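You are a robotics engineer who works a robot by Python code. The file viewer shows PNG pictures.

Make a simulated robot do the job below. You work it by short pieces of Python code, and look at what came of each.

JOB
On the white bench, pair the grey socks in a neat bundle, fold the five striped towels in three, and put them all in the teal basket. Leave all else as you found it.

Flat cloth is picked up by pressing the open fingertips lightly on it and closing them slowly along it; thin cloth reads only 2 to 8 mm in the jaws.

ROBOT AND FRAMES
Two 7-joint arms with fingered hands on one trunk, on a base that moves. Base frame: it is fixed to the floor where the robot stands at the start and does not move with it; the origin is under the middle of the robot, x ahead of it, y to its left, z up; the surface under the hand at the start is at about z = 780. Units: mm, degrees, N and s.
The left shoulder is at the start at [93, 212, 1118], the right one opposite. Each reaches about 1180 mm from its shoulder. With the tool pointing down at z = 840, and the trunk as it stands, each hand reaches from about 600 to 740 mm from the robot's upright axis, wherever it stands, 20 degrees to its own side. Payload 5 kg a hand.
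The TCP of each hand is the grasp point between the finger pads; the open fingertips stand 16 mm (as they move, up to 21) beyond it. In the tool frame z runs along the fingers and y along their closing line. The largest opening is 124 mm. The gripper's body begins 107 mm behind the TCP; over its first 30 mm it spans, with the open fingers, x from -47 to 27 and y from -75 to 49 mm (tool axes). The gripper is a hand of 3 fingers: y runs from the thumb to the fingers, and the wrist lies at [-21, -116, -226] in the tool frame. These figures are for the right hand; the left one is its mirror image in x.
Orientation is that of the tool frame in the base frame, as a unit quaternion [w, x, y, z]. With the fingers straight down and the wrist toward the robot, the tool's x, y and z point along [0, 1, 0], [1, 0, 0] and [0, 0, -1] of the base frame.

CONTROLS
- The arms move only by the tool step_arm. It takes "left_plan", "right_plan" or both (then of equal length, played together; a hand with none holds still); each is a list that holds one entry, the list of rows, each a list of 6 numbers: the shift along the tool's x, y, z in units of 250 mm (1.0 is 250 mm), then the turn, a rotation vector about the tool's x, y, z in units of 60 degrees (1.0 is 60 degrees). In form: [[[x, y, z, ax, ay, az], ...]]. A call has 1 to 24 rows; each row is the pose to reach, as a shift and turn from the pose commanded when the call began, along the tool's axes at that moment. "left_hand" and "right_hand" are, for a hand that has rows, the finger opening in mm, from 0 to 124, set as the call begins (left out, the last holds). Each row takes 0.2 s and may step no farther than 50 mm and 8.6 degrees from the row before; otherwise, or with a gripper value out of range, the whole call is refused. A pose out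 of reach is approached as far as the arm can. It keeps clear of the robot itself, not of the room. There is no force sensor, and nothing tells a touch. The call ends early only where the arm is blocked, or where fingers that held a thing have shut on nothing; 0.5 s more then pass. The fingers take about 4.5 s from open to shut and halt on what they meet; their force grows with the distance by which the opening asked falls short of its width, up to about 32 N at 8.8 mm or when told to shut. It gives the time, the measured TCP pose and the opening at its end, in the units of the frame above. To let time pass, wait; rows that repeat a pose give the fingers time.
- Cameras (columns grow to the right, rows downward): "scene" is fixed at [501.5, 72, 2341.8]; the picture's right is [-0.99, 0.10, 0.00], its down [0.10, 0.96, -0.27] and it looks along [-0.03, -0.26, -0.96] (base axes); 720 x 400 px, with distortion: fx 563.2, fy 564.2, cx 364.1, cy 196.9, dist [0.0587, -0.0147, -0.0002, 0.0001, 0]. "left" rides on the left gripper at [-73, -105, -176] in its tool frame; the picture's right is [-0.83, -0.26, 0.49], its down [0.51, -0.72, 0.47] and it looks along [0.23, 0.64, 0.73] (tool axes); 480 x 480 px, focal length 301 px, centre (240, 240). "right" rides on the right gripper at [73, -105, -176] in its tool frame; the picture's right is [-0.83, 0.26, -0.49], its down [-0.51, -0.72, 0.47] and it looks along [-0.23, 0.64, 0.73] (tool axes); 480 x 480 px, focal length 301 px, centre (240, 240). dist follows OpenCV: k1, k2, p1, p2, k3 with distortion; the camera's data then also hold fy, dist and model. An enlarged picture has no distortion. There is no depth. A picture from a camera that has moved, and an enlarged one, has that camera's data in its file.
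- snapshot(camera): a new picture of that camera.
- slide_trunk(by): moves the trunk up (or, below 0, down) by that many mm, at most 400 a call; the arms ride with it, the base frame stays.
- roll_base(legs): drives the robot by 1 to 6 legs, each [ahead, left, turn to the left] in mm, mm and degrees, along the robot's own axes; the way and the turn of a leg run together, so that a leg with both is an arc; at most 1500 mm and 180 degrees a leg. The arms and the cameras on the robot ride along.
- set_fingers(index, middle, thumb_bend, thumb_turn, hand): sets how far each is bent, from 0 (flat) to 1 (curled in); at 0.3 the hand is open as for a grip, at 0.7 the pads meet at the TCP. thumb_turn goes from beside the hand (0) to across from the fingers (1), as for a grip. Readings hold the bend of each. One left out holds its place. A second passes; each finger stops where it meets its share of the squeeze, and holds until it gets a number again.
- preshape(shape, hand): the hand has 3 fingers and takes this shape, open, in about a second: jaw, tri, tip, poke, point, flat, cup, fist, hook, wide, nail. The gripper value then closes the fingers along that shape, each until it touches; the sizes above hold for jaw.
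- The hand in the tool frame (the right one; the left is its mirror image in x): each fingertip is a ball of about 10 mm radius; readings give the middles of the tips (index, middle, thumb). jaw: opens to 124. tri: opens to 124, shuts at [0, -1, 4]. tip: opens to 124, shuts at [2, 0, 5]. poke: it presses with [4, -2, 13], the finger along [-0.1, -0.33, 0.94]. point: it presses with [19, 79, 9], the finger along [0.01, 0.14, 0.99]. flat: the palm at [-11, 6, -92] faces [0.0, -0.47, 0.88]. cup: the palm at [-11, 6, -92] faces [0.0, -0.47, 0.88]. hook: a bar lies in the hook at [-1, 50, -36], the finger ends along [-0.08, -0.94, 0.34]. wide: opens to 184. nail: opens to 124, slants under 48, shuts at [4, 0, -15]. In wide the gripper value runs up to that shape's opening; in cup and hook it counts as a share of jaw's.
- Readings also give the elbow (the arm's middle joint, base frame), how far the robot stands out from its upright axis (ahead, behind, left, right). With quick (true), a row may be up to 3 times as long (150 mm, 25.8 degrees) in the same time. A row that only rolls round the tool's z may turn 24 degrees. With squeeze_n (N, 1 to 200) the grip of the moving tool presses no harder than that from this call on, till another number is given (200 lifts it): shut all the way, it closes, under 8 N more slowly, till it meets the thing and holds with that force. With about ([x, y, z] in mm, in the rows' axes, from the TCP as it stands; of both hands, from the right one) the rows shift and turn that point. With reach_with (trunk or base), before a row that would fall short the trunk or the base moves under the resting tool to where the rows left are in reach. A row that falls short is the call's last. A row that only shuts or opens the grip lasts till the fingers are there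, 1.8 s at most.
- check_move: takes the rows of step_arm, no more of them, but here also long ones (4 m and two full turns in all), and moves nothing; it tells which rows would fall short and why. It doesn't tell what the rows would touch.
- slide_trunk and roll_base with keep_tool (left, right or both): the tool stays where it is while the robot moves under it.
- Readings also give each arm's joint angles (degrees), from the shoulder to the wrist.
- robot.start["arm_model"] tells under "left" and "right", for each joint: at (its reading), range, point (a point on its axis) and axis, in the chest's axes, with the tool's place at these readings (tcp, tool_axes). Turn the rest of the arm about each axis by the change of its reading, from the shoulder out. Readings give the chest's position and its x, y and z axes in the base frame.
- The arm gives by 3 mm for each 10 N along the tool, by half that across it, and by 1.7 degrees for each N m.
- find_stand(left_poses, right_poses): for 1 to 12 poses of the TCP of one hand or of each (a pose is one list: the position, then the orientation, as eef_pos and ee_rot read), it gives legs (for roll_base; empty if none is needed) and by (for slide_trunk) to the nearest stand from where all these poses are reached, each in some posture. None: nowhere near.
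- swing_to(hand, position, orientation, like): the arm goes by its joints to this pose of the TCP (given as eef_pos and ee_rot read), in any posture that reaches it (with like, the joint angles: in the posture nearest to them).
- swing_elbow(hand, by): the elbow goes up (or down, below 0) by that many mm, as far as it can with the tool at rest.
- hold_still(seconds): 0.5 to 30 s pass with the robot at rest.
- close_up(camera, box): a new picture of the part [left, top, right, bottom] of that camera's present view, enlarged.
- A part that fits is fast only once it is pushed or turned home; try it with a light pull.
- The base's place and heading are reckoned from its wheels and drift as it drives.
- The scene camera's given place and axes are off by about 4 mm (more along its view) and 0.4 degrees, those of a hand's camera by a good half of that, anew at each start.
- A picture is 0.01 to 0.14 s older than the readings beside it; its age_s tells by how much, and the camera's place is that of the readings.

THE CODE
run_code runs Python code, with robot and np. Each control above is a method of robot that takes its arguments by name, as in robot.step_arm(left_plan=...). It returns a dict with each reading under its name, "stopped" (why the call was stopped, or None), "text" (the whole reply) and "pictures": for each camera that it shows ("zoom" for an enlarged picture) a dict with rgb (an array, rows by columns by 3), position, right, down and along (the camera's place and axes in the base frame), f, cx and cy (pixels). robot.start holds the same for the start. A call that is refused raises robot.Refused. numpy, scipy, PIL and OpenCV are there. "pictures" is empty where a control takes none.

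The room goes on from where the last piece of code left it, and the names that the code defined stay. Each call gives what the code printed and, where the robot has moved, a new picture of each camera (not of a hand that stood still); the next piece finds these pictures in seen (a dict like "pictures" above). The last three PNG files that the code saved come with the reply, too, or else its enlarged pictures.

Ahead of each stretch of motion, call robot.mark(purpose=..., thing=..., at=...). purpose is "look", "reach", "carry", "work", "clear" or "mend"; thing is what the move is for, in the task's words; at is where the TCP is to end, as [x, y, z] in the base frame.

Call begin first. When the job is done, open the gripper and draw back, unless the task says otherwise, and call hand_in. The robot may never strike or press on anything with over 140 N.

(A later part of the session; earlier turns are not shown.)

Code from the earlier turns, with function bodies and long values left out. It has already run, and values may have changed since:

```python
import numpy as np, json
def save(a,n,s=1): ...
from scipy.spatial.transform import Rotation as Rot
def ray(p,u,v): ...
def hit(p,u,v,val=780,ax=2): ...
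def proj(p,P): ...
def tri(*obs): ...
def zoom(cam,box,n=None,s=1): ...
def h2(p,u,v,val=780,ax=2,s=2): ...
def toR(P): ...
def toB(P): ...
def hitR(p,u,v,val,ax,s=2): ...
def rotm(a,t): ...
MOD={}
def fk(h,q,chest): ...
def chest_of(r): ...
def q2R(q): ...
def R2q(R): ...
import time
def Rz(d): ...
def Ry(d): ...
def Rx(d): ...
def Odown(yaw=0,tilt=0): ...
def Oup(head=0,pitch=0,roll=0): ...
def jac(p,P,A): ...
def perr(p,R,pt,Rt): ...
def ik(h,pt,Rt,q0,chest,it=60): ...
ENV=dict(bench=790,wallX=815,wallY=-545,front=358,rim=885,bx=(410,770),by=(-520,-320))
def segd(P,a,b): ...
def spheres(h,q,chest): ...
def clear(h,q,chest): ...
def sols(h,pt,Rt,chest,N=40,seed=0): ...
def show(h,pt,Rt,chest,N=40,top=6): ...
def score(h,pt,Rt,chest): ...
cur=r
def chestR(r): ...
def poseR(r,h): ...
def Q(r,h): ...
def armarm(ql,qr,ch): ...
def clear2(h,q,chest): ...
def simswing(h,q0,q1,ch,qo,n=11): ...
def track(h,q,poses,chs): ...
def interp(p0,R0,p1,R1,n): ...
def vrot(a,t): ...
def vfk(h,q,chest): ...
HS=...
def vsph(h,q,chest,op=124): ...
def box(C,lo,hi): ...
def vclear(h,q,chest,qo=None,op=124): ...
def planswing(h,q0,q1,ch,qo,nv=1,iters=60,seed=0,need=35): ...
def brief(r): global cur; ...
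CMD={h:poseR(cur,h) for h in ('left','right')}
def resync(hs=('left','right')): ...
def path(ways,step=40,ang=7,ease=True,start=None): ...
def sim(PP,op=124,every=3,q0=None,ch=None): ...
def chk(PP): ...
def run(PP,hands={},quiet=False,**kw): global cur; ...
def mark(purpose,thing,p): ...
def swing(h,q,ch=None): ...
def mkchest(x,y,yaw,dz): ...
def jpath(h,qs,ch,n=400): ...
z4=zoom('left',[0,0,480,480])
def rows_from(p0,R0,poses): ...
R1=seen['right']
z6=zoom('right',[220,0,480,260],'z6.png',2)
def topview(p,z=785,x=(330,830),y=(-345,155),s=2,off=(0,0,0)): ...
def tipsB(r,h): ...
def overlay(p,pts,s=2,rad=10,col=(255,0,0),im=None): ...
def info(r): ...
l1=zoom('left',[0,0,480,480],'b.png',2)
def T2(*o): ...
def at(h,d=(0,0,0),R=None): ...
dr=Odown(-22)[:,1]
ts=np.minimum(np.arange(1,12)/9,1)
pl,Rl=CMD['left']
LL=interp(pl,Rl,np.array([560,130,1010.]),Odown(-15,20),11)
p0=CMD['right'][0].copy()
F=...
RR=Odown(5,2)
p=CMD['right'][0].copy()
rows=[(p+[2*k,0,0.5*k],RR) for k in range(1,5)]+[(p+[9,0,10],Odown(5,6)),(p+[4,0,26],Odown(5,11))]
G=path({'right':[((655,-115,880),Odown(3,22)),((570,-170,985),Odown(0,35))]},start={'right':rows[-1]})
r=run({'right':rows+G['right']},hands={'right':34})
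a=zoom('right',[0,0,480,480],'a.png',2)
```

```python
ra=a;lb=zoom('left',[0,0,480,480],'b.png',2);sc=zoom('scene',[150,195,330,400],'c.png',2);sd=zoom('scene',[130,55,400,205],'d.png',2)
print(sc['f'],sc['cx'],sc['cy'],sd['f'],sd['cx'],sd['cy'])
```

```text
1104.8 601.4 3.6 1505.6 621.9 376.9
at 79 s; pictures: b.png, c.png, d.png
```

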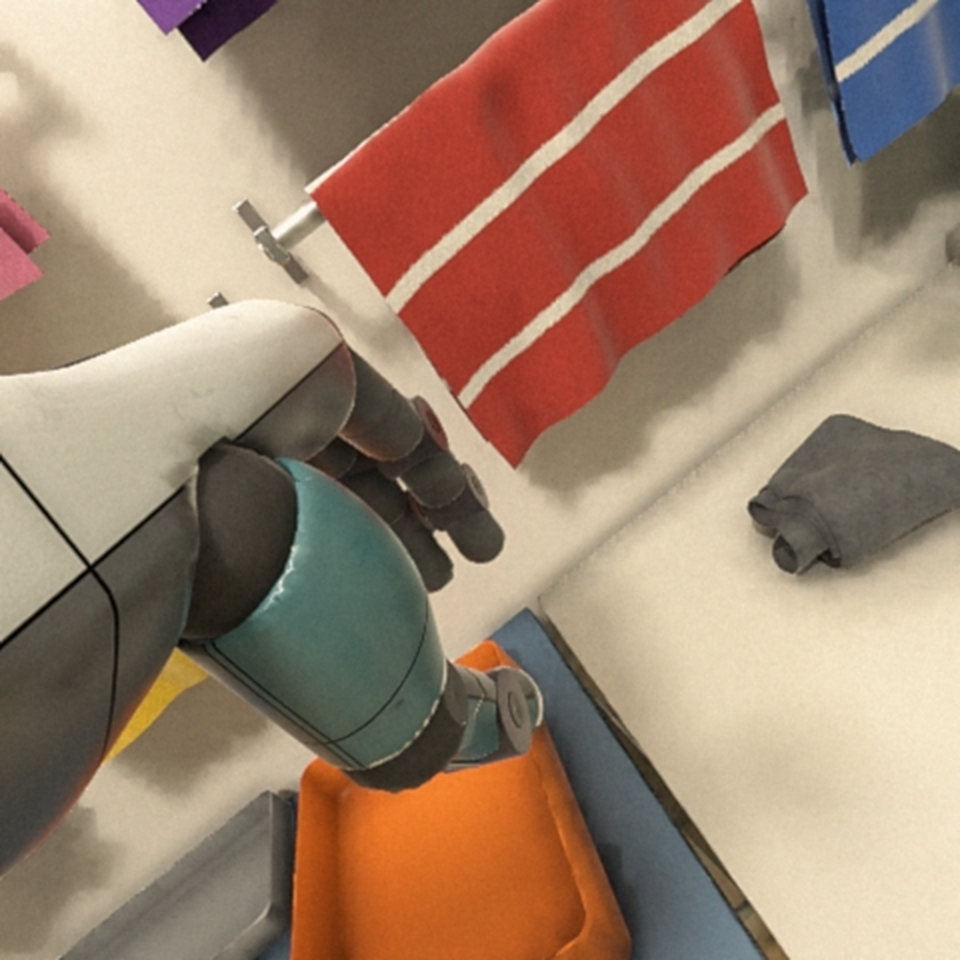

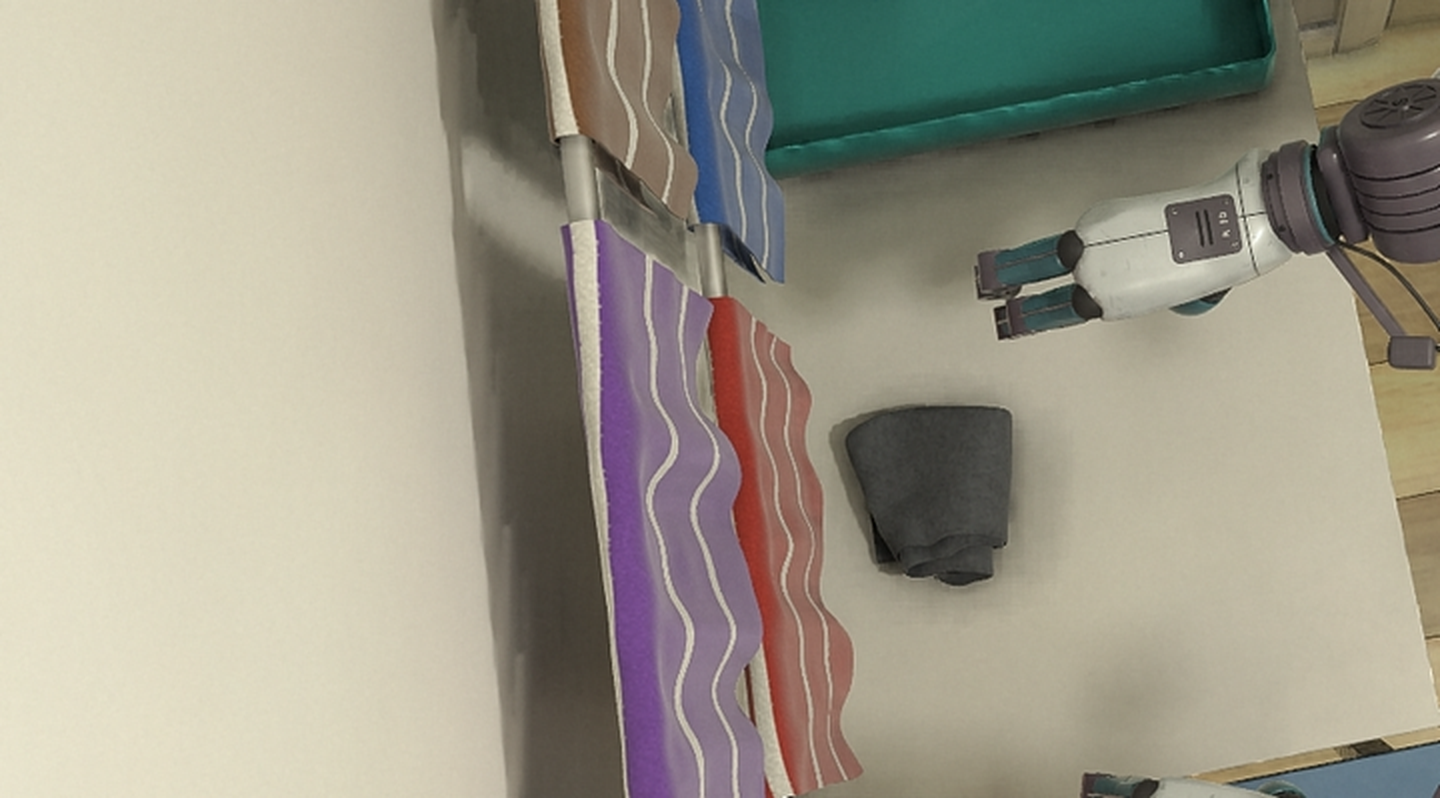

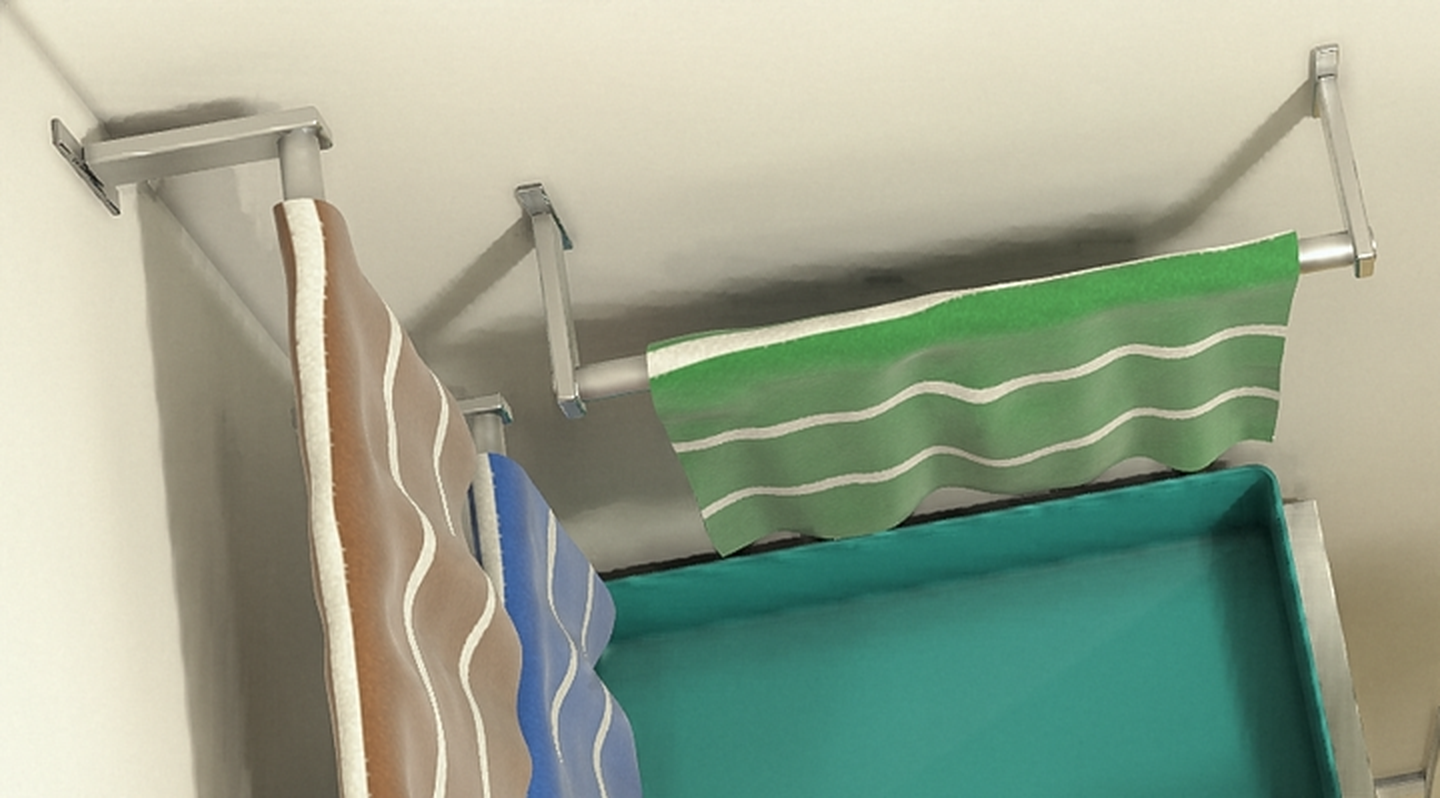

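```python
def T3(n,*o):
    X,e=tri(*[(p,u/2,v/2) for p,u,v in o]);print('%-14s'%n,toR(X),e);return toR(X)
T3('red LL',(lb,515,468),(ra,10,290));T3('  +scene',(lb,515,468),(sc,863,775));T3('  +scene',(ra,10,290),(sc,863,775))
T3('red s1 L',(lb,463,402),(ra,53,191));T3('red s2 L',(lb,392,305),(ra,119,61))
T3('red LR',(lb,807,192),(ra,444,506));T3('  +scene',(ra,444,506),(sc,790,347));T3('  +scene',(lb,807,192),(sc,790,347))
T3('red s1 R',(lb,782,110),(ra,491,436))
T3('red topL',(lb,307,189),(z6,240,122));T3('red topR',(ra,622,270),(z6,745,494));T3('red topR',(ra,622,270),(sc,715,297))
T3('purple LR',(ra,688,137),(sc,712,303));T3('purple LR',(ra,688,137),(z6,874,290))
T3('brown LL',(ra,745,188),(sc,690,218))
print('purple LL',hitR(lb,168,34,733,0),hitR(lb,205,62,755,0),'pink',hitR(lb,42,275,733,0))
T3('blue far',(ra,772,725),(sd,615,610))
for X in (736,742): print(X,'rail U',hitR(sc,583,222,X,0),hitR(sc,567,135,X,0),hitR(sd,305,200,X,0),'rail L',hitR(sc,715,297,X,0),hitR(sd,490,455,X,0))
print('wall',hitR(ra,0,490,773,2),hitR(ra,400,690,773,2),hitR(lb,540,595,782,2),hitR(lb,940,270,782,2))
```

```text
red LL         [728.   80.5 945.5] [4.4, 4.4]
  +scene       [720.1  83.6 955.1] [3.7, 3.7]
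  +scene       [724.3  84.8 941.7] [3.5, 3.5]
red s1 L       [ 730.3   81.5 1002.1] [5.0, 5.0]
red s2 L       [ 733.9   80.1 1072.2] [4.7, 4.7]
red LR         [ 735.7 -175.5  963.6] [5.6, 5.6]
  +scene       [ 729.8 -171.9  959.9] [1.0, 1.0]
  +scene       [ 727.5 -169.1  973.6] [0.3, 0.3]
red s1 R       [ 734.4 -174.8 1017.1] [5.8, 5.8]
red topL       [ 736.4   78.  1140.9] [5.4, 5.4]
red topR       [ 739.2 -182.1 1132.1] [0.9, 0.9]
red topR       [ 738.9 -181.2 1131. ] [1.1, 1.1]
purple LR      [ 727.5 -166.7 1199.3] [1.4, 1.4]
purple LR      [ 727.1 -167.7 1200.1] [0.7, 0.7]
brown LL       [ 733.5 -211.2 1201.1] [0.0, 0.0]
purple LL [ 733.    85.3 1225.4] [ 755.    78.6 1214.4] pink [ 733.   200.6 1187. ]
blue far       [ 727.7 -469.9  944.3] [1.9, 1.9]
736 rail U [ 736.  -172.2 1413.3] [ 736.  -208.1 1424.5] [ 736.  -462.4 1418.2] rail L [ 736.  -177.3 1147.1] [ 736.  -471.9 1157. ]
742 rail U [ 742.  -177.5 1389.1] [ 742.  -214.3 1400.6] [ 742.  -475.3 1394.1] rail L [ 742.  -182.8 1116. ] [ 742.  -485.  1126.1]
wall [813.5  84.2 773. ] [ 813.  -250.1  773. ] [815.3 125.6 782. ] [ 819.5 -341.5  782. ]
at 79 s; pictures: none, as the robot has not moved
```

```python
save(R1['rgb'][0:240,180:480],'a.png',4)
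# refit scene offset using right-hand frame matches
print(T3('green tip',(R1,256*2,21*2),(sd,1365,262)))
print(T3('green top near',(R1,270*2,52*2),(sd,1296,232)))
print(T3('green mount',(R1,243*2,52*2),(sd,1324,80)))
print(T3('brown top',(R1,377*2,345*2),(sd,305,200)))
print(T3('U bracket',(R1,372*2,333*2),(sd,318,125)))
print(T3('basket far R rim',(ra,712,782),(l1,272,92)),T3('basket far floor',(ra,655,848),(l1,338,180)),T3('basket farL rim',(ra,475,765),(z4,416,177)))
print('floor near',hitR(l1,757,62,785,2),'left base',hitR(l1,780,262,782,2),hitR(l1,400,335,782,2))
```

```text
green tip      [ 371.1 -456.9 1239.3] [2.6, 2.6]
[ 371.1 -456.9 1239.3]
green top near [ 395.5 -472.5 1243.2] [1.9, 1.9]
[ 395.5 -472.5 1243.2]
green mount    [ 371.6 -534.6 1246.2] [0.9, 0.9]
[ 371.6 -534.6 1246.2]
brown top      [ 742.3 -482.8 1384.5] [3.1, 3.1]
[ 742.3 -482.8 1384.5]
U bracket      [ 739.4 -508.6 1381.1] [2.1, 2.1]
[ 739.4 -508.6 1381.1]
basket far R rim [ 686.8 -424.5  903.3] [3.4, 3.4]
basket far floor [ 683.4 -421.2  841.3] [1.3, 1.3]
basket farL rim [ 645.2 -226.8  912.7] [36.4, 36.4]
[ 686.8 -424.5  903.3] [ 683.4 -421.2  841.3] [ 645.2 -226.8  912.7]
floor near [ 428.9 -489.9  785. ] left base [ 404.9 -334.6  782. ] [ 630.4 -327.   782. ]
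at 79 s; pictures: a.png
```

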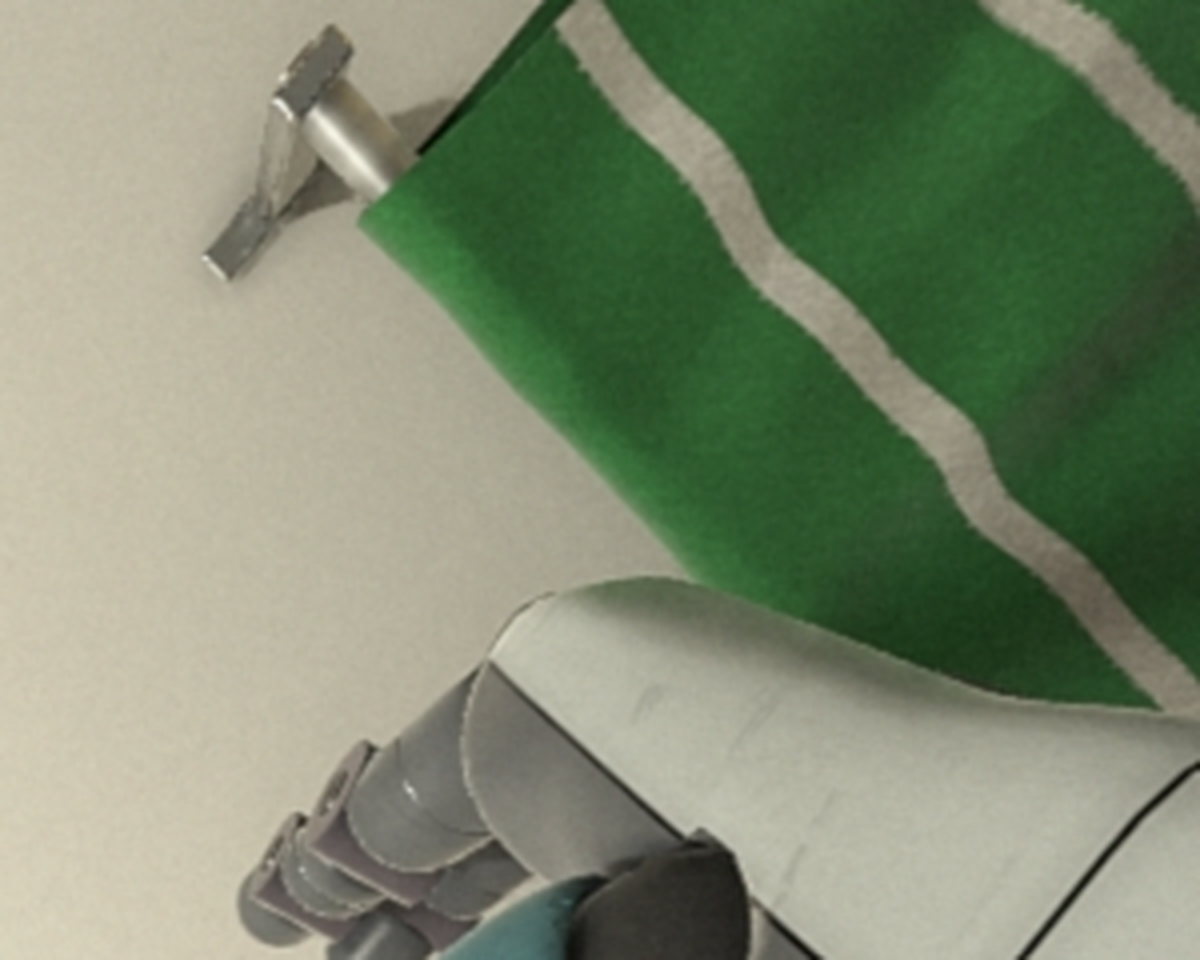

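```python
ENV.update(bench=780,wallX=813,wallY=-543,front=365,rim=872,bx=(398,778),by=(-515,-328))
def clr(h,q,ch,op=20,skip=()):
    C,r,n,p=vsph(h,q[None],ch,None);C=C[0];E=ENV;D={}
    D['wallX']=E['wallX']-C[:,0]-r;D['wallY']=C[:,1]-E['wallY']-r+np.array([15 if k=='elbow' else 0 for k in n])
    D['frame']=box(C,(150,-600,0),(290,-523,2100))-r+np.array([15 if k=='elbow' else 0 for k in n])
    D['bench']=box(C,(E['front'],-600,0),(900,900,E['bench']))-r
    big=np.array([k not in('kn','th') for k in n])
    D['railL']=np.where(big,segd(C,(741,-510,1122),(741,120,1122))-r-9,999);D['railU']=np.where(big,segd(C,(741,-510,1378),(741,120,1378))-r-9,999)
    D['railG']=np.where(big,np.min([segd(C,(371,-464,1238),(695,-464,1238)),segd(C,(371,-458,1238),(371,-545,1238)),segd(C,(695,-458,1238),(695,-545,1238))],0)-r-9,999)
    (x0,x1),(y0,y1),z=E['bx'],E['by'],E['rim'];Cb=C.copy();Cb[:,2]=np.maximum(Cb[:,2],z)
    D['basket']=np.min([segd(Cb,(a,b,z),(c,d,z)) for a,b,c,d in((x0,y0,x1,y0),(x0,y1,x1,y1),(x0,y0,x0,y1),(x1,y0,x1,y1))],0)-r
    for k in skip: D.pop(k)
    k=min(D,key=lambda k:D[k].min());i=D[k].argmin();return round(float(D[k][i])),k,n[i]
HS[5]=((-4,40,-55),24,'kn');HS[6]=((0,-30,-55),18,'th')
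def aa(ql,qr,ch):
    C1,r1,n1,_=vsph('left',ql[None],ch,None);C2,r2,n2,_=vsph('right',qr[None],ch,None)
    D=np.linalg.norm(C1[0][:,None]-C2[0][None],axis=2)-r1[:,None]-r2[None];i,j=np.unravel_index(D.argmin(),D.shape);return round(float(D[i,j])),n1[i],n2[j]
def pair(c,yaw,tilt,w=213,yl=0,yr=0):
    c=np.array(c,float);e=Rz(yaw)@np.array([0,w/2,0]);return (c+e,Odown(yaw+yl,tilt)),(c-e,Odown(yaw+yr,tilt))
def cycle(t,X0=430,Yc=-150):
    y,z={'purple':(-45,1385),'red':(-50,1130),'brown':(-345,1385),'blue':(-335,1130)}.get(t,(0,0));W=[]
    if t=='green':
        W+=[('pre',pair((527,-410,1290),-90,30,yr=20)),('pinch',pair((527,-466,1245),-90,30,yr=20)),('off',pair((527,-330,1250),-80,20,yr=15)),('mid',pair((490,-230,1150),-40,10))]
    else:
        yr=-15 if t in('brown','blue') else 0
        W+=[('pre',pair((680,y,z+40),0,30,yr=yr)),('pinch',pair((741,y,z),0,30,yr=yr)),('off',pair((600,y*.7+Yc*.3,z+10),0,25))]
    W+=[('hang',pair((X0,Yc,1065),0,10)),('turn',pair((X0+132,Yc,925),0,10)),('end',pair((X0+10,Yc,800),0,30)),('regr',pair((X0+10,Yc,798),0,8)),('lift',pair((X0+50,Yc-30,960),-15,10)),
        ('mid',pair((510,-330,1010),-60,20)),('over',pair((527,-490,915),-90,30,yl=12,yr=12)),('down',pair((527,-392,800),-90,-10,yl=12,yr=12)),('up',pair((520,-380,960),-80,5,yl=5,yr=5)),('back',pair((560,-230,1120),-30,20))]
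    return W
def simW(W,ch,q,verbose=False):
    q=dict(q);prev={h:fk(h,q[h],ch)[:2] for h in q};res=[]
    for nm,(a,b) in W:
        tg={'left':a,'right':b};n=max(2,int(max(max(np.linalg.norm(tg[h][0]-prev[h][0])/45,np.degrees(Rot.from_matrix(tg[h][1]@prev[h][1].T).magnitude())/9) for h in q)))
        I={h:interp(*prev[h],*tg[h],n) for h in q};wc=(999,);wl=(999,);we=0;wa=(999,)
        for i in range(n):
            for h in q:
                q[h],e=ik(h,*I[h][i],q[h],ch,25);we=max(we,e);lo,hi=MOD[h]['rng'].T;m=np.minimum(q[h]-lo,hi-q[h])
                wc=min(wc,clr(h,q[h],ch)+(h[0],));wl=min(wl,(round(m.min()),h[0],int(m.argmin())+1))
            wa=min(wa,aa(q['left'],q['right'],ch))
        prev=tg;res.append((nm,round(we),wc,wl,wa))
        if verbose: print('%-6s'%nm,'e',round(we),wc,wl,wa,np.round(q['left']).astype(int),np.round(q['right']).astype(int),np.round(fk('right',q['right'],ch)[2][3]))
    return q,res
def qat(ch):
    q={}
    for h in('left','right'):
        q[h]=Q(cur,h);c0=chestR(cur)
        for t in np.linspace(0,1,6)[1:]:
            c=(c0[0]+(ch[0]-c0[0])*t,Rot.from_rotvec(Rot.from_matrix(ch[1]@c0[1].T).as_rotvec()*t).as_matrix()@c0[1]);q[h],e=ik(h,*CMD[h],q[h],c)
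    return q
for st in [(-70,0,-25,250),(-60,40,-30,250)]:
    c=mkchest(*st);print(st);q,res=simW(cycle('purple'),c,qat(c),True)
```

```text
(-70, 0, -25, 250)
pre    e 0 (78, 'railG', 'elbow', 'r') (5, 'l', 4) (23, 'cam', 'cam') [117  69 -86 125  42 -89  75] [ 72  -4 -32 100  16 -89  22] [ 270. -331. 1199.]
pinch  e 0 (41, 'wallX', 'kn', 'l') (17, 'r', 2) (23, 'cam', 'cam') [113  68 -89 118  38 -82  74] [ 72  -6 -33  91  14 -80  21] [ 271. -320. 1193.]
off    e 0 (74, 'railG', 'fore360', 'r') (11, 'l', 4) (23, 'cam', 'cam') [117  66 -85 133  48 -99  82] [  68    0  -29  111   20 -100   22] [ 244. -361. 1167.]
hang   e 10 (62, 'wallY', 'elbow', 'r') (0, 'l', 4) (16, 'cam', 'cam') [  87   52  -98  144   31 -108  113] [ 32  20 -29 130  21 -92  20] [ -23. -416.  972.]
turn   e 0 (71, 'wallY', 'elbow', 'r') (4, 'l', 4) (23, 'cam', 'cam') [  80   53 -104  123   18  -85  109] [ 33  14 -34 104  15 -70  15] [   9. -375.  963.]
end    e 0 (27, 'basket', 'h3', 'r') (7, 'l', 6) (23, 'cam', 'cam') [  63   40 -117  119  -17 -108  126] [  5  21 -30 110  -1 -31  19] [-211. -342.  924.]
regr   e 0 (29, 'basket', 'h3', 'r') (16, 'l', 6) (23, 'cam', 'cam') [  67   47 -110  123    6  -91  121] [ 17  22 -36 110  11 -60  18] [-131. -383.  936.]
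lift   e 0 (45, 'basket', 'kn', 'r') (14, 'l', 4) (21, 'cam', 'cam') [  84   54 -106  130   17  -80  102] [ 23  17 -30 123   3 -83  27] [ -68. -368.  938.]
mid    e 0 (97, 'railL', 'h3', 'l') (15, 'r', 6) (8, 'cam', 'cam') [  94   43 -109  106   23  -29   71] [  22    9  -29  123  -36 -100   49] [ -45. -312.  924.]
over   e 0 (21, 'wallY', 'kn', 'r') (17, 'r', 6) (18, 'cam', 'cam') [  81   18 -104   65   14    2   68] [ 20  11 -27 106 -50 -93  68] [ -67. -320.  922.]
down   e 0 (-1, 'basket', 'h3', 'r') (0, 'l', 3) (32, 'cam', 'cam') [  95    0 -147   51  -27   23  145] [ 20   0 -14 100 -22 -99  61] [ -33. -245.  915.]
up     e 0 (18, 'basket', 'kn', 'r') (0, 'l', 3) (25, 'cam', 'cam') [ 113   13 -145   81  -27    4  147] [  25    4  -22  115  -32 -110   55] [  -8. -281.  928.]
back   e 0 (67, 'railL', 'h3', 'l') (0, 'l', 3) (4, 'cam', 'cam') [ 134   40 -147  124   20  -50  117] [ 36   8 -28 124 -10 -96  30] [  49. -348.  970.]
(-60, 40, -30, 250)
pre    e 0 (89, 'railG', 'elbow', 'r') (2, 'l', 4) (23, 'cam', 'cam') [117  70 -84 127  42 -95  77] [ 74  -3 -34  99  21 -86  23] [ 250. -331. 1210.]
pinch  e 0 (41, 'wallX', 'kn', 'l') (18, 'r', 2) (23, 'cam', 'cam') [112  70 -87 121  37 -87  76] [ 73  -5 -36  89  19 -78  21] [ 254. -315. 1204.]
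off    e 0 (82, 'railG', 'fore360', 'r') (10, 'l', 4) (23, 'cam', 'cam') [ 117   66  -84  134   48 -105   85] [ 70   2 -32 110  26 -96  23] [ 218. -364. 1179.]
hang   e 10 (69, 'wallY', 'elbow', 'r') (0, 'l', 4) (15, 'cam', 'cam') [  86   50  -97  144   32 -113  118] [ 35  23 -32 128  27 -88  19] [ -45. -409.  992.]
turn   e 0 (81, 'wallY', 'elbow', 'r') (4, 'l', 4) (23, 'cam', 'cam') [  80   54 -104  124   19  -89  113] [ 36  15 -38 102  20 -68  14] [  -0. -360.  978.]
end    e 0 (27, 'basket', 'h3', 'r') (3, 'l', 6) (23, 'cam', 'cam') [  63   38 -118  119  -13 -112  130] [ 10  24 -34 108   7 -29  16] [-214. -323.  933.]
regr   e 0 (29, 'basket', 'h3', 'r') (11, 'l', 6) (23, 'cam', 'cam') [  67   46 -110  123    8  -95  125] [ 21  24 -39 108  16 -58  15] [-137. -362.  949.]
lift   e 0 (45, 'basket', 'kn', 'r') (13, 'l', 4) (21, 'cam', 'cam') [  83   54 -106  131   18  -85  105] [ 27  20 -33 120   9 -81  27] [ -80. -356.  953.]
mid    e 0 (97, 'railL', 'h3', 'l') (16, 'l', 4) (8, 'cam', 'cam') [  93   45 -108  106   21  -33   75] [ 25  12 -31 122 -30 -98  49] [ -55. -301.  935.]
over   e 0 (21, 'wallY', 'kn', 'r') (19, 'r', 6) (18, 'cam', 'cam') [  80   20 -102   65   10   -1   72] [ 24  13 -30 104 -46 -91  68] [ -71. -302.  932.]
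down   e 0 (-1, 'basket', 'h3', 'r') (0, 'l', 3) (32, 'cam', 'cam') [  95    2 -147   51  -30   22  150] [ 23   3 -17  97 -18 -98  60] [ -33. -234.  922.]
up     e 0 (18, 'basket', 'kn', 'r') (0, 'l', 3) (25, 'cam', 'cam') [ 114   14 -147   82  -47    2  170] [  27    6  -24  112  -27 -109   55] [ -14. -271.  937.]
back   e 121 (25, 'railL', 'h3', 'l') (0, 'l', 3) (12, 'cam', 'cam') [ 133   42 -146  125   23  -55  117] [ 38  10 -30 122  -5 -93  31] [  33. -338.  981.]
at 79 s; pictures: none, as the robot has not moved
```

```python
def cycle(t,X0=450,Yc=-150,dy=15):
    y,z={'purple':(-45,1385),'red':(-50,1130),'brown':(-345,1385),'blue':(-335,1130)}.get(t,(0,0));W=[]
    if t=='green':
        W+=[('pre',pair((527,-410,1290),-90,30,yr=20,yl=10)),('pinch',pair((527,-466,1245),-90,30,yr=20,yl=10)),('off',pair((527,-330,1250),-80,10,yr=15,yl=10)),('mid',pair((500,-230,1130),-40,0))]
    else:
        yr=-15 if t in('brown','blue') else 0;tl=70 if t=='blue' else 30
        W+=[('pre',pair((680,y,z+30),0,tl,yr=yr,yl=yr)),('pinch',pair((741,y,z),0,tl,yr=yr,yl=yr)),('off',pair((610,y*.7+Yc*.3,z),0,30))]
    W+=[('hang',pair((X0+10,Yc,1050),0,0)),('turn',pair((X0+132,Yc,925),0,5)),('end',pair((X0+10,Yc,800),0,20)),('regr',pair((X0+10,Yc,798),0,8,yl=dy,yr=dy)),('lift',pair((X0+30,Yc-30,950),-15,10,yl=dy,yr=dy)),
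        ('mid',pair((510,-330,1000),-60,20,yl=dy,yr=dy)),('over',pair((535,-490,915),-90,30,yl=dy,yr=dy)),('down',pair((535,-392,800),-90,-8,yl=dy,yr=dy)),('up',pair((535,-390,940),-90,10,yl=dy,yr=dy)),('back',pair((560,-250,1100),-35,20))]
    return W
def swivel(h,q,ch,dz):
    p,R,P,A=fk(h,q,ch);z0=P[3][2]
    for k in range(200):
        p_,R_,P,A=fk(h,q,ch)
        if abs(P[3][2]-z0)>=abs(dz): break
        n=np.linalg.svd(jac(p_,P,A))[2][-1];s=np.sign(fk(h,q+n*.5,ch)[2][3][2]-P[3][2])*np.sign(dz);q,e=ik(h,p,R,q+n*s*3,ch)
    return q
out=[];t0=time.time()
for st in [(-100,0,-20,250),(-130,-20,-25,250),(-110,-30,-15,250),(-150,-30,-30,250),(-140,0,-25,200),(-170,-10,-25,130)]:
  for ez in (-150,-280):
    c=mkchest(*st);q=qat(c);q['left']=swivel('left',q['left'],c,ez)
    q1,res=simW(cycle('purple'),c,q)
    print(st,ez,'e',max(r[1] for r in res),'clear',sorted((r[2],r[0]) for r in res)[1],'lim',sorted((r[3],r[0]) for r in res)[:2],np.round(q1['left']).astype(int),round(time.time()-t0))
```

```text
(-100, 0, -20, 250) -150 e 0 clear ((15, 'wallY', 'elbow', 'r'), 'lift') lim [((0, 'l', 6), 'hang'), ((6, 'l', 6), 'off')] [ 90  49 -93 114  28 -54  72] 0
(-100, 0, -20, 250) -280 e 0 clear ((15, 'wallY', 'elbow', 'r'), 'lift') lim [((0, 'l', 6), 'hang'), ((3, 'l', 6), 'off')] [ 90  49 -94 114  28 -54  72] 1
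(-130, -20, -25, 250) -150 e 0 clear ((20, 'basket', 'th', 'r'), 'up') lim [((3, 'l', 6), 'hang'), ((8, 'r', 6), 'up')] [ 81  56 -82 113  30 -53  65] 1
(-130, -20, -25, 250) -280 e 0 clear ((20, 'basket', 'th', 'r'), 'up') lim [((0, 'l', 6), 'hang'), ((7, 'l', 6), 'off')] [ 66  54 -63 113  30 -58  55] 1
(-110, -30, -15, 250) -150 e 0 clear ((2, 'wallY', 'elbow', 'r'), 'regr') lim [((5, 'l', 6), 'hang'), ((5, 'r', 6), 'up')] [ 88  46 -90 111  30 -51  66] 1
(-110, -30, -15, 250) -280 e 0 clear ((2, 'wallY', 'elbow', 'r'), 'regr') lim [((1, 'l', 6), 'hang'), ((5, 'r', 6), 'up')] [ 70  43 -68 111  30 -58  52] 2
(-150, -30, -30, 250) -150 e 0 clear ((20, 'basket', 'th', 'r'), 'up') lim [((0, 'l', 3), 'back'), ((0, 'l', 3), 'down')] [ 131   50 -147  114   18  -38  107] 2
(-150, -30, -30, 250) -280 e 0 clear ((20, 'basket', 'th', 'r'), 'up') lim [((0, 'l', 3), 'back'), ((0, 'l', 3), 'down')] [ 131   50 -147  114   18  -38  107] 2
(-140, 0, -25, 200) -150 e 0 clear ((20, 'basket', 'th', 'r'), 'up') lim [((0, 'l', 6), 'hang'), ((2, 'r', 6), 'up')] [ 93  56 -84 115  35 -56  64] 3
(-140, 0, -25, 200) -280 e 0 clear ((20, 'basket', 'th', 'r'), 'up') lim [((0, 'l', 6), 'hang'), ((2, 'l', 6), 'off')] [ 93  56 -84 115  35 -56  64] 3
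(-170, -10, -25, 130) -150 e 0 clear ((20, 'basket', 'th', 'r'), 'up') lim [((0, 'l', 1), 'off'), ((0, 'l', 1), 'pre')] [ 150   48 -138  115   40  -38   89] 3
(-170, -10, -25, 130) -280 e 0 clear ((20, 'basket', 'th', 'r'), 'up') lim [((0, 'l', 1), 'off'), ((0, 'l', 1), 'pre')] [ 150   48 -138  115   40  -38   89] 4
at 79 s; pictures: none, as the robot has not moved
```

```python
c=mkchest(-130,-20,-25,250);q=qat(c);print({h:(np.round(q[h]),clr(h,q[h],c),np.round(fk(h,q[h],c)[2][3])) for h in q})
mark('reach','purple towel',(680,-45,1420))
r=robot.roll_base(legs=[[55,-73,-20.3]],keep_tool='both');brief(r);print(r['stands out'],chestR(r))
```

```text
{'left': (array([  89.,   86., -109.,  129.,    7.,  -51.,   92.]), (162, 'railL', 'h3'), array([ 223.,  573., 1354.])), 'right': (array([ 32.,   8., -43., 104.,  -7., -49.,  30.]), (131, 'wallY', 'elbow'), array([ -39., -347.,  950.]))}
t 83.1 stopped: None | base [-129.4, -28.3, -20.1] trunk [-558.0, 5.0]
  left pR [ 559.1  134.5 1010.3] z [0.32, -0.09, -0.94] y [0.91, -0.24, 0.34] open 41.1 q [  87   86 -107  129    8  -51   91] elb [ 218.  577. 1352.]
  right pR [ 570.8 -166.2  986.1] z [0.58, 0.01, -0.82] y [0.82, 0.0, 0.58] open 35.6 q [ 31   8 -42 104  -7 -49  29] elb [ -38. -344.  947.]
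[760.0, 260.0, 770.0, 340.0] (array([-142.6,  -14.2, 1377.7]), array([[ 0.9,  0.4,  0.1],
       [-0.4,  0.9, -0.1],
       [-0.1,  0. ,  1. ]]))
at 83 s; pictures: scene, right, left
```

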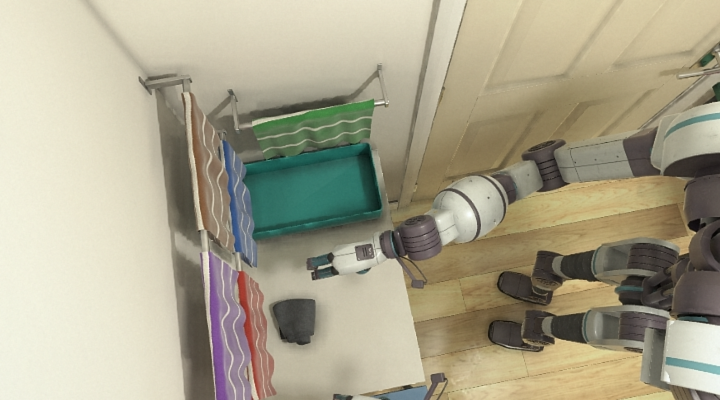

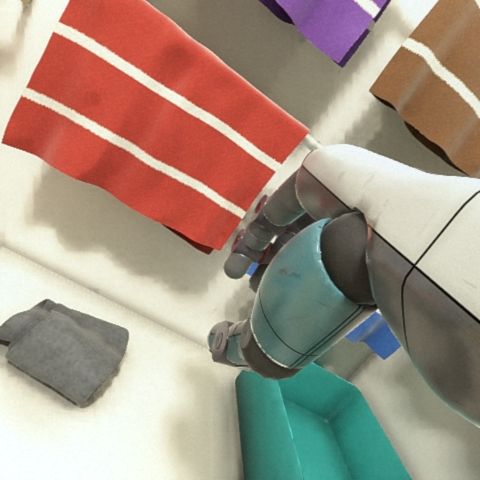

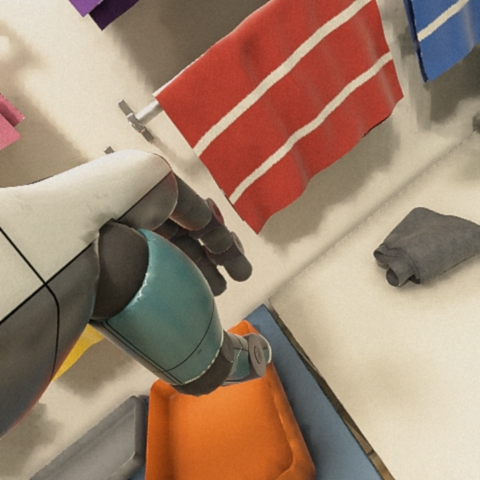

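```python
resync();ch=chestR(cur)
def cycle(t,C0=(450,-130),yw=-25,dy=12):
    y,z={'purple':(-40,1385),'red':(-45,1130),'brown':(-340,1385),'blue':(-330,1130)}.get(t,(0,0));W=[];u=Rz(yw)@np.array([1.,0,0]);c=np.array([*C0,0.])
    def P(s,z): return c+u*s+[0,0,z]
    if t=='green':
        W+=[('pre',pair((527,-410,1290),-90,30,yr=20,yl=10)),('pinch',pair((527,-460,1245),-90,30,yr=20,yl=10)),('off',pair((527,-330,1250),-80,10,yr=15,yl=10)),('mid',pair((500,-230,1130),-50,0))]
    else:
        yr=-15 if t in('brown','blue') else -5;tl=70 if t=='blue' else 30
        W+=[('pre',pair((680,y,z+30),0,tl,yr=yr,yl=yr)),('pinch',pair((741,y,z),0,tl,yr=yr,yl=yr)),('off',pair((610,y*.7+c[1]*.3,z-20),-10,25))]
    W+=[('hang',pair(P(0,1055),yw,5)),('turn',pair(P(132,925),yw,5)),('end',pair(P(10,800),yw,20)),('regr',pair(P(10,798),yw,8,yl=dy,yr=dy)),('lift',pair(P(30,950),yw-10,10,yl=dy,yr=dy)),
        ('mid',pair((510,-330,990),-65,20,yl=dy,yr=dy)),('over',pair((535,-485,915),-90,30,yl=dy,yr=dy)),('down',pair((535,-387,800),-90,-8,yl=dy,yr=dy)),('up',pair((535,-385,930),-90,12,yl=dy,yr=dy)),('back',pair((560,-250,1080),-35,25))]
    return W
for ez in (0,-200):
    q={h:Q(cur,h) for h in CMD};q['left']=swivel('left',q['left'],ch,ez);print(ez,q['left'])
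    for t in ('purple','red','brown','green','blue')[:1 if ez==0 else 5]:
        print(t);q,res=simW(cycle(t),ch,q,True)
```

```text
am', 'cam') [ 50  63 -44 111  13 -64  68] [ 58  -4 -44  80   0 -59  33] [ 157. -318. 1087.]
off    e 0 (76, 'wallX', 'kn', 'l') (19, 'l', 4) (22, 'cam', 'cam') [ 46  67 -45 125  16 -70  71] [ 47   4 -44 105  -3 -78  35] [  77. -354. 1019.]
hang   e 0 (115, 'wallY', 'elbow', 'r') (7, 'r', 6) (21, 'cam', 'cam') [ 49  63 -49 131  36 -77  59] [  37    8  -39  124   -2 -108   39] [  -2. -363.  970.]
turn   e 0 (91, 'basket', 'kn', 'r') (13, 'r', 6) (23, 'cam', 'cam') [ 49  50 -54 105  29 -64  52] [ 37   9 -38  99  -1 -84  39] [   1. -368.  974.]
end    e 0 (43, 'bench', 'th', 'l') (30, 'l', 4) (23, 'cam', 'cam') [ 23  54 -53 114 -13 -50  77] [ 17  15 -46 107 -28 -65  56] [-166. -347.  916.]
regr   e 0 (47, 'bench', 'th', 'l') (30, 'l', 4) (26, 'cam', 'cam') [ 28  50 -53 113   3 -67  74] [ 24  19 -47 107  -4 -68  41] [-133. -397.  938.]
lift   e 0 (69, 'basket', 'kn', 'r') (23, 'l', 4) (32, 'cam', 'cam') [ 39  56 -50 121  19 -68  61] [ 29  14 -44 119  -8 -90  43] [ -77. -378.  945.]
mid    e 0 (90, 'wallY', 'elbow', 'r') (16, 'r', 6) (26, 'cam', 'cam') [ 57  38 -59  98  34 -44  30] [ 29  15 -38 117 -27 -99  56] [ -74. -388.  950.]
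over   e 0 (26, 'wallY', 'kn', 'r') (16, 'r', 6) (28, 'cam', 'cam') [ 66  15 -69  54 108 -23 -54] [ 31  12 -36  97 -45 -99  75] [ -57. -375.  950.]
down   e 0 (3, 'basket', 'h3', 'r') (15, 'r', 6) (32, 'cam', 'cam') [ 77   9 -93  38  97 -44 -31] [  28    2  -23   91  -19 -100   70] [ -40. -300.  935.]
up     e 0 (35, 'basket', 'th', 'r') (5, 'r', 6) (32, 'cam', 'cam') [ 79  26 -89  66  96 -30 -24] [  32    5  -34  102  -34 -110   69] [ -21. -323.  949.]
back   e 0 (68, 'railL', 'h3', 'l') (9, 'r', 6) (2, 'cam', 'cam') [ 73  56 -76 114  20 -51  67] [ 40  13 -39 115 -16 -90  46] [  -4. -409.  989.]
brown
pre    e 0 (-8, 'frame', 'elbow', 'r') (26, 'r', 6) (16, 'cam', 'cam') [ 98  38 -68 102  32 -84  64] [ 76  10 -26  84  18 -78  19] [ 170. -465. 1230.]
pinch  e 0 (4, 'frame', 'elbow', 'r') (30, 'r', 2) (37, 'cam', 'cam') [ 96  38 -69  94  31 -77  62] [ 78   7 -27  73  16 -70  18] [ 188. -442. 1242.]
off    e 0 (-12, 'frame', 'elbow', 'r') (21, 'l', 6) (23, 'cam', 'cam') [ 95  44 -68 113  35 -94  70] [ 68  12 -26 101  22 -89  21] [ 138. -471. 1171.]
hang   e 0 (-2, 'frame', 'elbow', 'r') (7, 'r', 6) (21, 'cam', 'cam') [ 71  68 -75 131  37 -70  69] [  40   12  -42  124    1 -108   44] [   3. -394.  985.]
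turn   e 0 (80, 'wallY', 'elbow', 'r') (13, 'r', 6) (23, 'cam', 'cam') [ 67  55 -79 105  31 -57  65] [ 40  12 -42  99   1 -84  44] [   5. -394.  987.]
end    e 0 (43, 'bench', 'th', 'l') (30, 'l', 4) (23, 'cam', 'cam') [ 44  59 -80 114 -15 -53  93] [ 20  18 -51 107 -26 -67  60] [-154. -376.  927.]
regr   e 0 (47, 'bench', 'th', 'l') (30, 'l', 4) (26, 'cam', 'cam') [ 48  56 -79 113   5 -66  89] [ 27  22 -51 107  -3 -68  46] [-123. -423.  952.]
lift   e 0 (59, 'wallY', 'elbow', 'r') (23, 'l', 4) (32, 'cam', 'cam') [ 60  62 -75 121  20 -63  74] [ 32  17 -47 119  -5 -90  48] [ -68. -408.  960.]
mid    e 0 (58, 'wallY', 'elbow', 'r') (14, 'r', 6) (26, 'cam', 'cam') [ 72  43 -80  98  32 -37  47] [  32   18  -42  117  -24 -101   61] [ -69. -420.  966.]
over   e 0 (26, 'wallY', 'kn', 'r') (13, 'r', 6) (28, 'cam', 'cam') [  93   10 -133   54   66   20   41] [  33   15  -41   97  -41 -102   78] [ -53. -403.  963.]
down   e 0 (3, 'basket', 'h3', 'r') (0, 'l', 3) (32, 'cam', 'cam') [  91    1 -147   38  -15   30  129] [  29    6  -27   91  -14 -101   74] [ -41. -329.  941.]
up     e 0 (35, 'basket', 'th', 'r') (3, 'r', 6) (32, 'cam', 'cam') [ 100   19 -130   66  -14   13  116] [  34    8  -38  102  -30 -112   73] [ -18. -354.  959.]
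back   e 0 (40, 'wallY', 'elbow', 'r') (0, 'l', 3) (2, 'cam', 'cam') [ 126   41 -147  114    5  -42  122] [ 43  17 -43 115 -13 -91  51] [  -1. -438. 1007.]
green
pre    e 0 (42, 'wallY', 'elbow', 'r') (0, 'r', 6) (13, 'cam', 'cam') [ 122   28 -124   80   -5   15  116] [  51   -4  -27  117  -53 -115   29] [ 123. -312. 1046.]
pinch  e 0 (51, 'wallY', 'kn', 'r') (3, 'r', 6) (63, 'cam', 'cam') [ 116   23 -121   75   -5   13  114] [  46    0  -23  117  -49 -109   32] [  85. -332. 1017.]
off    e 2 (57, 'railU', 'h3', 'l') (0, 'l', 3) (43, 'cam', 'cam') [ 138   22 -147   86  -14   18  142] [  47  -23  -14  115  -57 -115   18] [ 142. -163. 1057.]
mid    e 70 (76, 'railU', 'h3', 'l') (0, 'l', 3) (32, 'cam', 'cam') [ 134   38 -147   97  -47   21  172] [  35  -23  -14  117  -42 -113   15] [  77. -134. 1001.]
hang   e 182 (90, 'railL', 'h3', 'l') (0, 'l', 3) (122, 'cam', 'cam') [ 126   66 -147  109  -56    9  172] [  21  -19  -21  124  -26 -100    6] [ -21. -120.  946.]
turn   e 168 (70, 'railL', 'h3', 'l') (0, 'l', 3) (134, 'cam', 'cam') [ 110   45 -147   90  -42   -5  172] [ 26 -15 -13  99 -20 -79  11] [   2. -164.  949.]
end    e 0 (43, 'bench', 'th', 'r') (3, 'l', 3) (23, 'cam', 'cam') [  91   48 -140  114  -16  -62  129] [  1 -10 -20 107 -31 -49  22] [-198. -117.  906.]
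regr   e 0 (47, 'bench', 'th', 'l') (8, 'l', 3) (26, 'cam', 'cam') [  94   45 -138  113    8  -62  126] [  8  -4 -21 107 -11 -64   9] [-162. -188.  899.]
lift   e 0 (69, 'basket', 'kn', 'r') (6, 'l', 3) (32, 'cam', 'cam') [ 113   52 -141  121   16  -53  111] [ 13 -12 -22 119 -22 -81  12] [-104. -145.  913.]
mid    e 0 (99, 'railL', 'h3', 'l') (8, 'l', 3) (26, 'cam', 'cam') [ 108   35 -131   98    6  -25  106] [ 16 -14 -15 117 -45 -78  29] [ -75. -144.  921.]
over   e 0 (26, 'wallY', 'kn', 'r') (9, 'r', 2) (28, 'cam', 'cam') [ 78  17 -96  54 -22  13  98] [ 20 -13  -9  97 -69 -74  58] [ -46. -164.  928.]
down   e 0 (3, 'basket', 'h3', 'r') (0, 'r', 2) (32, 'cam', 'cam') [  90    2 -143   38  -21   30  132] [ 24 -23   4  91 -46 -85  47] [   3. -111.  959.]
up     e 0 (35, 'basket', 'th', 'r') (0, 'r', 2) (32, 'cam', 'cam') [  99   20 -128   66  -20   13  121] [ 21 -23  -8 102 -62 -86  48] [-12. -99. 955.]
back   e 0 (68, 'railL', 'h3', 'l') (0, 'l', 3) (2, 'cam', 'cam') [ 126   41 -147  114    4  -42  123] [ 25 -15 -16 115 -32 -76  15] [  -4. -167.  945.]
blue
pre    e 0 (7, 'railG', 'h3', 'r') (4, 'l', 3) (17, 'cam', 'cam') [ 108   30 -136  105  -20  -95  132] [ 36  -1 -12  88 -19  -9  24] [  26. -311.  970.]
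pinch  e 0 (17, 'railG', 'h3', 'r') (11, 'l', 3) (37, 'cam', 'cam') [ 105   29 -136   94  -21  -88  137] [ 41  -6  -8  74 -23  -1  22] [  75. -284.  997.]
off    e 0 (26, 'railG', 'h3', 'r') (12, 'l', 3) (23, 'cam', 'cam') [ 119   39 -131  115   26  -70  116] [ 46  15 -30 103  12 -69  22] [  26. -442. 1026.]
hang   e 0 (50, 'wallY', 'elbow', 'r') (4, 'l', 3) (21, 'cam', 'cam') [ 129   58 -143  131   36  -53   95] [  36    7  -38  124   -3 -108   38] [  -4. -354.  966.]
turn   e 0 (91, 'basket', 'kn', 'r') (6, 'l', 3) (23, 'cam', 'cam') [ 110   45 -138  105   29  -41  101] [ 37   8 -37  99  -2 -84  38] [   1. -361.  971.]
end    e 0 (43, 'bench', 'th', 'r') (12, 'l', 3) (23, 'cam', 'cam') [  86   52 -133  114  -16  -61  123] [ 16  14 -45 107 -28 -65  54] [-169. -339.  914.]
regr   e 0 (47, 'bench', 'th', 'l') (15, 'l', 3) (26, 'cam', 'cam') [  89   49 -131  113    8  -63  120] [ 23  18 -46 107  -4 -68  40] [-136. -390.  935.]
lift   e 0 (69, 'basket', 'kn', 'r') (15, 'l', 3) (32, 'cam', 'cam') [ 107   56 -132  121   18  -55  103] [ 28  13 -43 119  -8 -90  42] [ -79. -370.  941.]
mid    e 0 (98, 'wallY', 'elbow', 'r') (16, 'l', 3) (26, 'cam', 'cam') [ 104   37 -126   98   11  -26   97] [ 29  14 -37 117 -28 -98  55] [ -76. -380.  946.]
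over   e 0 (26, 'wallY', 'kn', 'r') (17, 'r', 6) (28, 'cam', 'cam') [  80   17 -100   54  -11   13   90] [ 30  11 -35  97 -46 -98  74] [ -58. -367.  947.]
down   e 0 (3, 'basket', 'h3', 'r') (0, 'l', 3) (32, 'cam', 'cam') [  91    0 -147   38  -15   30  129] [  27    1  -22   91  -20 -100   69] [ -40. -293.  934.]
up     e 0 (35, 'basket', 'th', 'r') (6, 'r', 6) (32, 'cam', 'cam') [ 100   19 -130   66  -14   13  116] [  31    4  -33  102  -36 -109   68] [ -22. -315.  946.]
back   e 0 (68, 'railL', 'h3', 'l') (0, 'l', 3) (2, 'cam', 'cam') [ 126   41 -147  114    5  -42  122] [ 39  13 -38 115 -17 -90  45] [  -5. -400.  984.]
at 83 s; pictures: none, as the robot has not moved
```

```python
def simP(PP,q=None,every=4):
    ch=chestR(cur);q=dict(q) if q else {h:Q(cur,h) for h in CMD};n=len(next(iter(PP.values())));wc=(999,);wl=(999,);wa=(999,);we=0;ws=999
    for i in range(n):
        for h in PP:
            q[h],e=ik(h,*PP[h][i],q[h],ch,30);we=max(we,e);lo,hi=MOD[h]['rng'].T;m=np.minimum(q[h]-lo,hi-q[h])
            wc=min(wc,clr(h,q[h],ch)+(h[0],i));wl=min(wl,(round(m.min()),h[0],int(m.argmin())+1,i));ws=min(ws,abs(q[h][5]))
        wa=min(wa,aa(q['left'],q['right'],ch)+(i,))
    print('sim n',n,'e',round(we),'clear',wc,'lim',wl,'arms',wa,'|q6|min',round(ws));print('   ',np.round(q['left']).astype(int),np.round(q['right']).astype(int),'Relb',np.round(fk('right',q['right'],ch)[2][3]))
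    return q
ra2=zoom('right',[0,0,480,480]);lb2=zoom('left',[0,0,480,480])
mark('reach','purple towel',(690,-40,1430))
r=robot.swing_elbow(hand='left',by=-210);brief(r);resync()
PP=path({'left':[((610,100,1220),Odown(-8,28)),((660,72,1400),Odown(-3,30)),((700,68,1447),Odown(-3,30))],
         'right':[((610,-155,1205),Odown(0,32)),((660,-146,1392),Odown(0,30)),((700,-144,1438),Odown(0,30))]})
simP(PP);chk(PP)
```

```text
t 88.1 stopped: None | base [-129.4, -28.4, -20.1] trunk [-558.0, 5.0]
  left pR [ 559.2  134.3 1010.7] z [0.33, -0.08, -0.94] y [0.91, -0.24, 0.34] open 40.9 q [ -4  63   0 129  17 -58  55] elb [ 129.  562. 1152.]
  right pR [ 571.  -166.2  986.5] z [0.57, 0.01, -0.82] y [0.82, 0.0, 0.57] open 35.6 q [ 31   8 -42 104  -7 -49  29] elb [ -37. -344.  947.]
sim n 14 e 0 clear (82, 'wallX', 'kn', 'l', 13) lim (12, 'l', 4, 3) arms (32, 'cam', 'cam', 13) |q6|min 50
    [ 70  51 -22 113  27 -96  40] [ 77 -10 -31  85  13 -82  21] Relb [ 238. -310. 1239.]
every row is in reach
left fingertips at the last pose, as now bent (base frame): [[722.0, 116.0, 1457.0], [721.0, 140.0, 1457.0], [668.0, 123.0, 1428.0]]
right fingertips at the last pose, as now bent (base frame): [[734.0, -79.0, 1447.0], [735.0, -103.0, 1446.0], [686.0, -90.0, 1421.0]]
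at 88 s; pictures: scene, 134_zoom.png, 135_zoom.png
```

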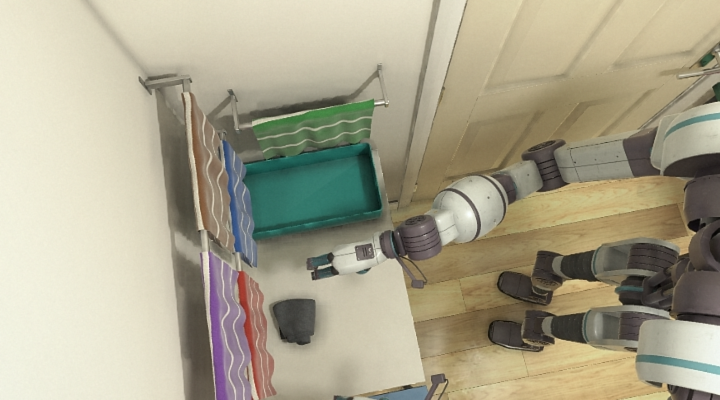

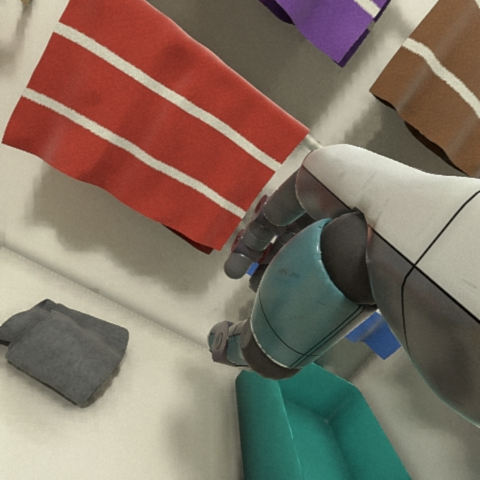

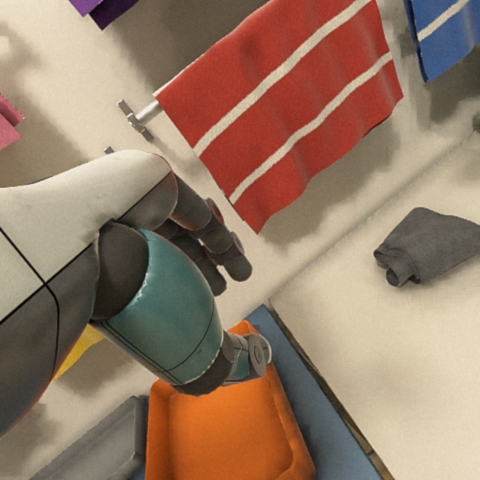

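```python
def sub(PP,a,b=None): return {h:PP[h][a:b] for h in PP}
r=run(sub(PP,0,8),hands={'left':48,'right':48},quiet=True)
A1={h:robot.snapshot(camera=h)['pictures'][h] for h in CMD}
r=run(sub(PP,8));info(r)
A2={h:robot.snapshot(camera=h)['pictures'][h] for h in CMD}
save(np.hstack([A1['left']['rgb'],A1['right']['rgb']]),'a.png',2);save(np.hstack([A2['left']['rgb'],A2['right']['rgb']]),'b.png',2)
```

```text
t 92.0 stopped: None | base [-129.4, -28.3, -20.1] trunk [-558.0, 5.0]
  left pR [ 700.7   68.9 1446.8] z [0.5, -0.03, -0.87] y [0.87, -0.04, 0.5] open 46.9 q [ 70  50 -22 113  27 -96  40] elb [ 381.  376. 1255.]
  right pR [ 700.2 -144.1 1437.8] z [0.5, -0.0, -0.87] y [0.87, 0.0, 0.5] open 47.7 q [ 85   0 -45  85  24 -78  33] elb [ 229. -385. 1291.]
   left err [ 0.7  0.9 -0.2] tips [[-8.9, 32.3, 5.6], [16.3, 34.6, 5.6], [-0.2, -35.0, 4.2]] [0.54, 0.55, 0.55, 1.0] 46.9
   right err [ 0.2 -0.1 -0.2] tips [[8.0, 34.0, 5.1], [-16.0, 33.0, 4.4], [0.0, -34.9, 3.6]] [0.55, 0.55, 0.55, 1.0] 47.7
at 92 s; pictures: scene, right, left, a.png, b.png
```

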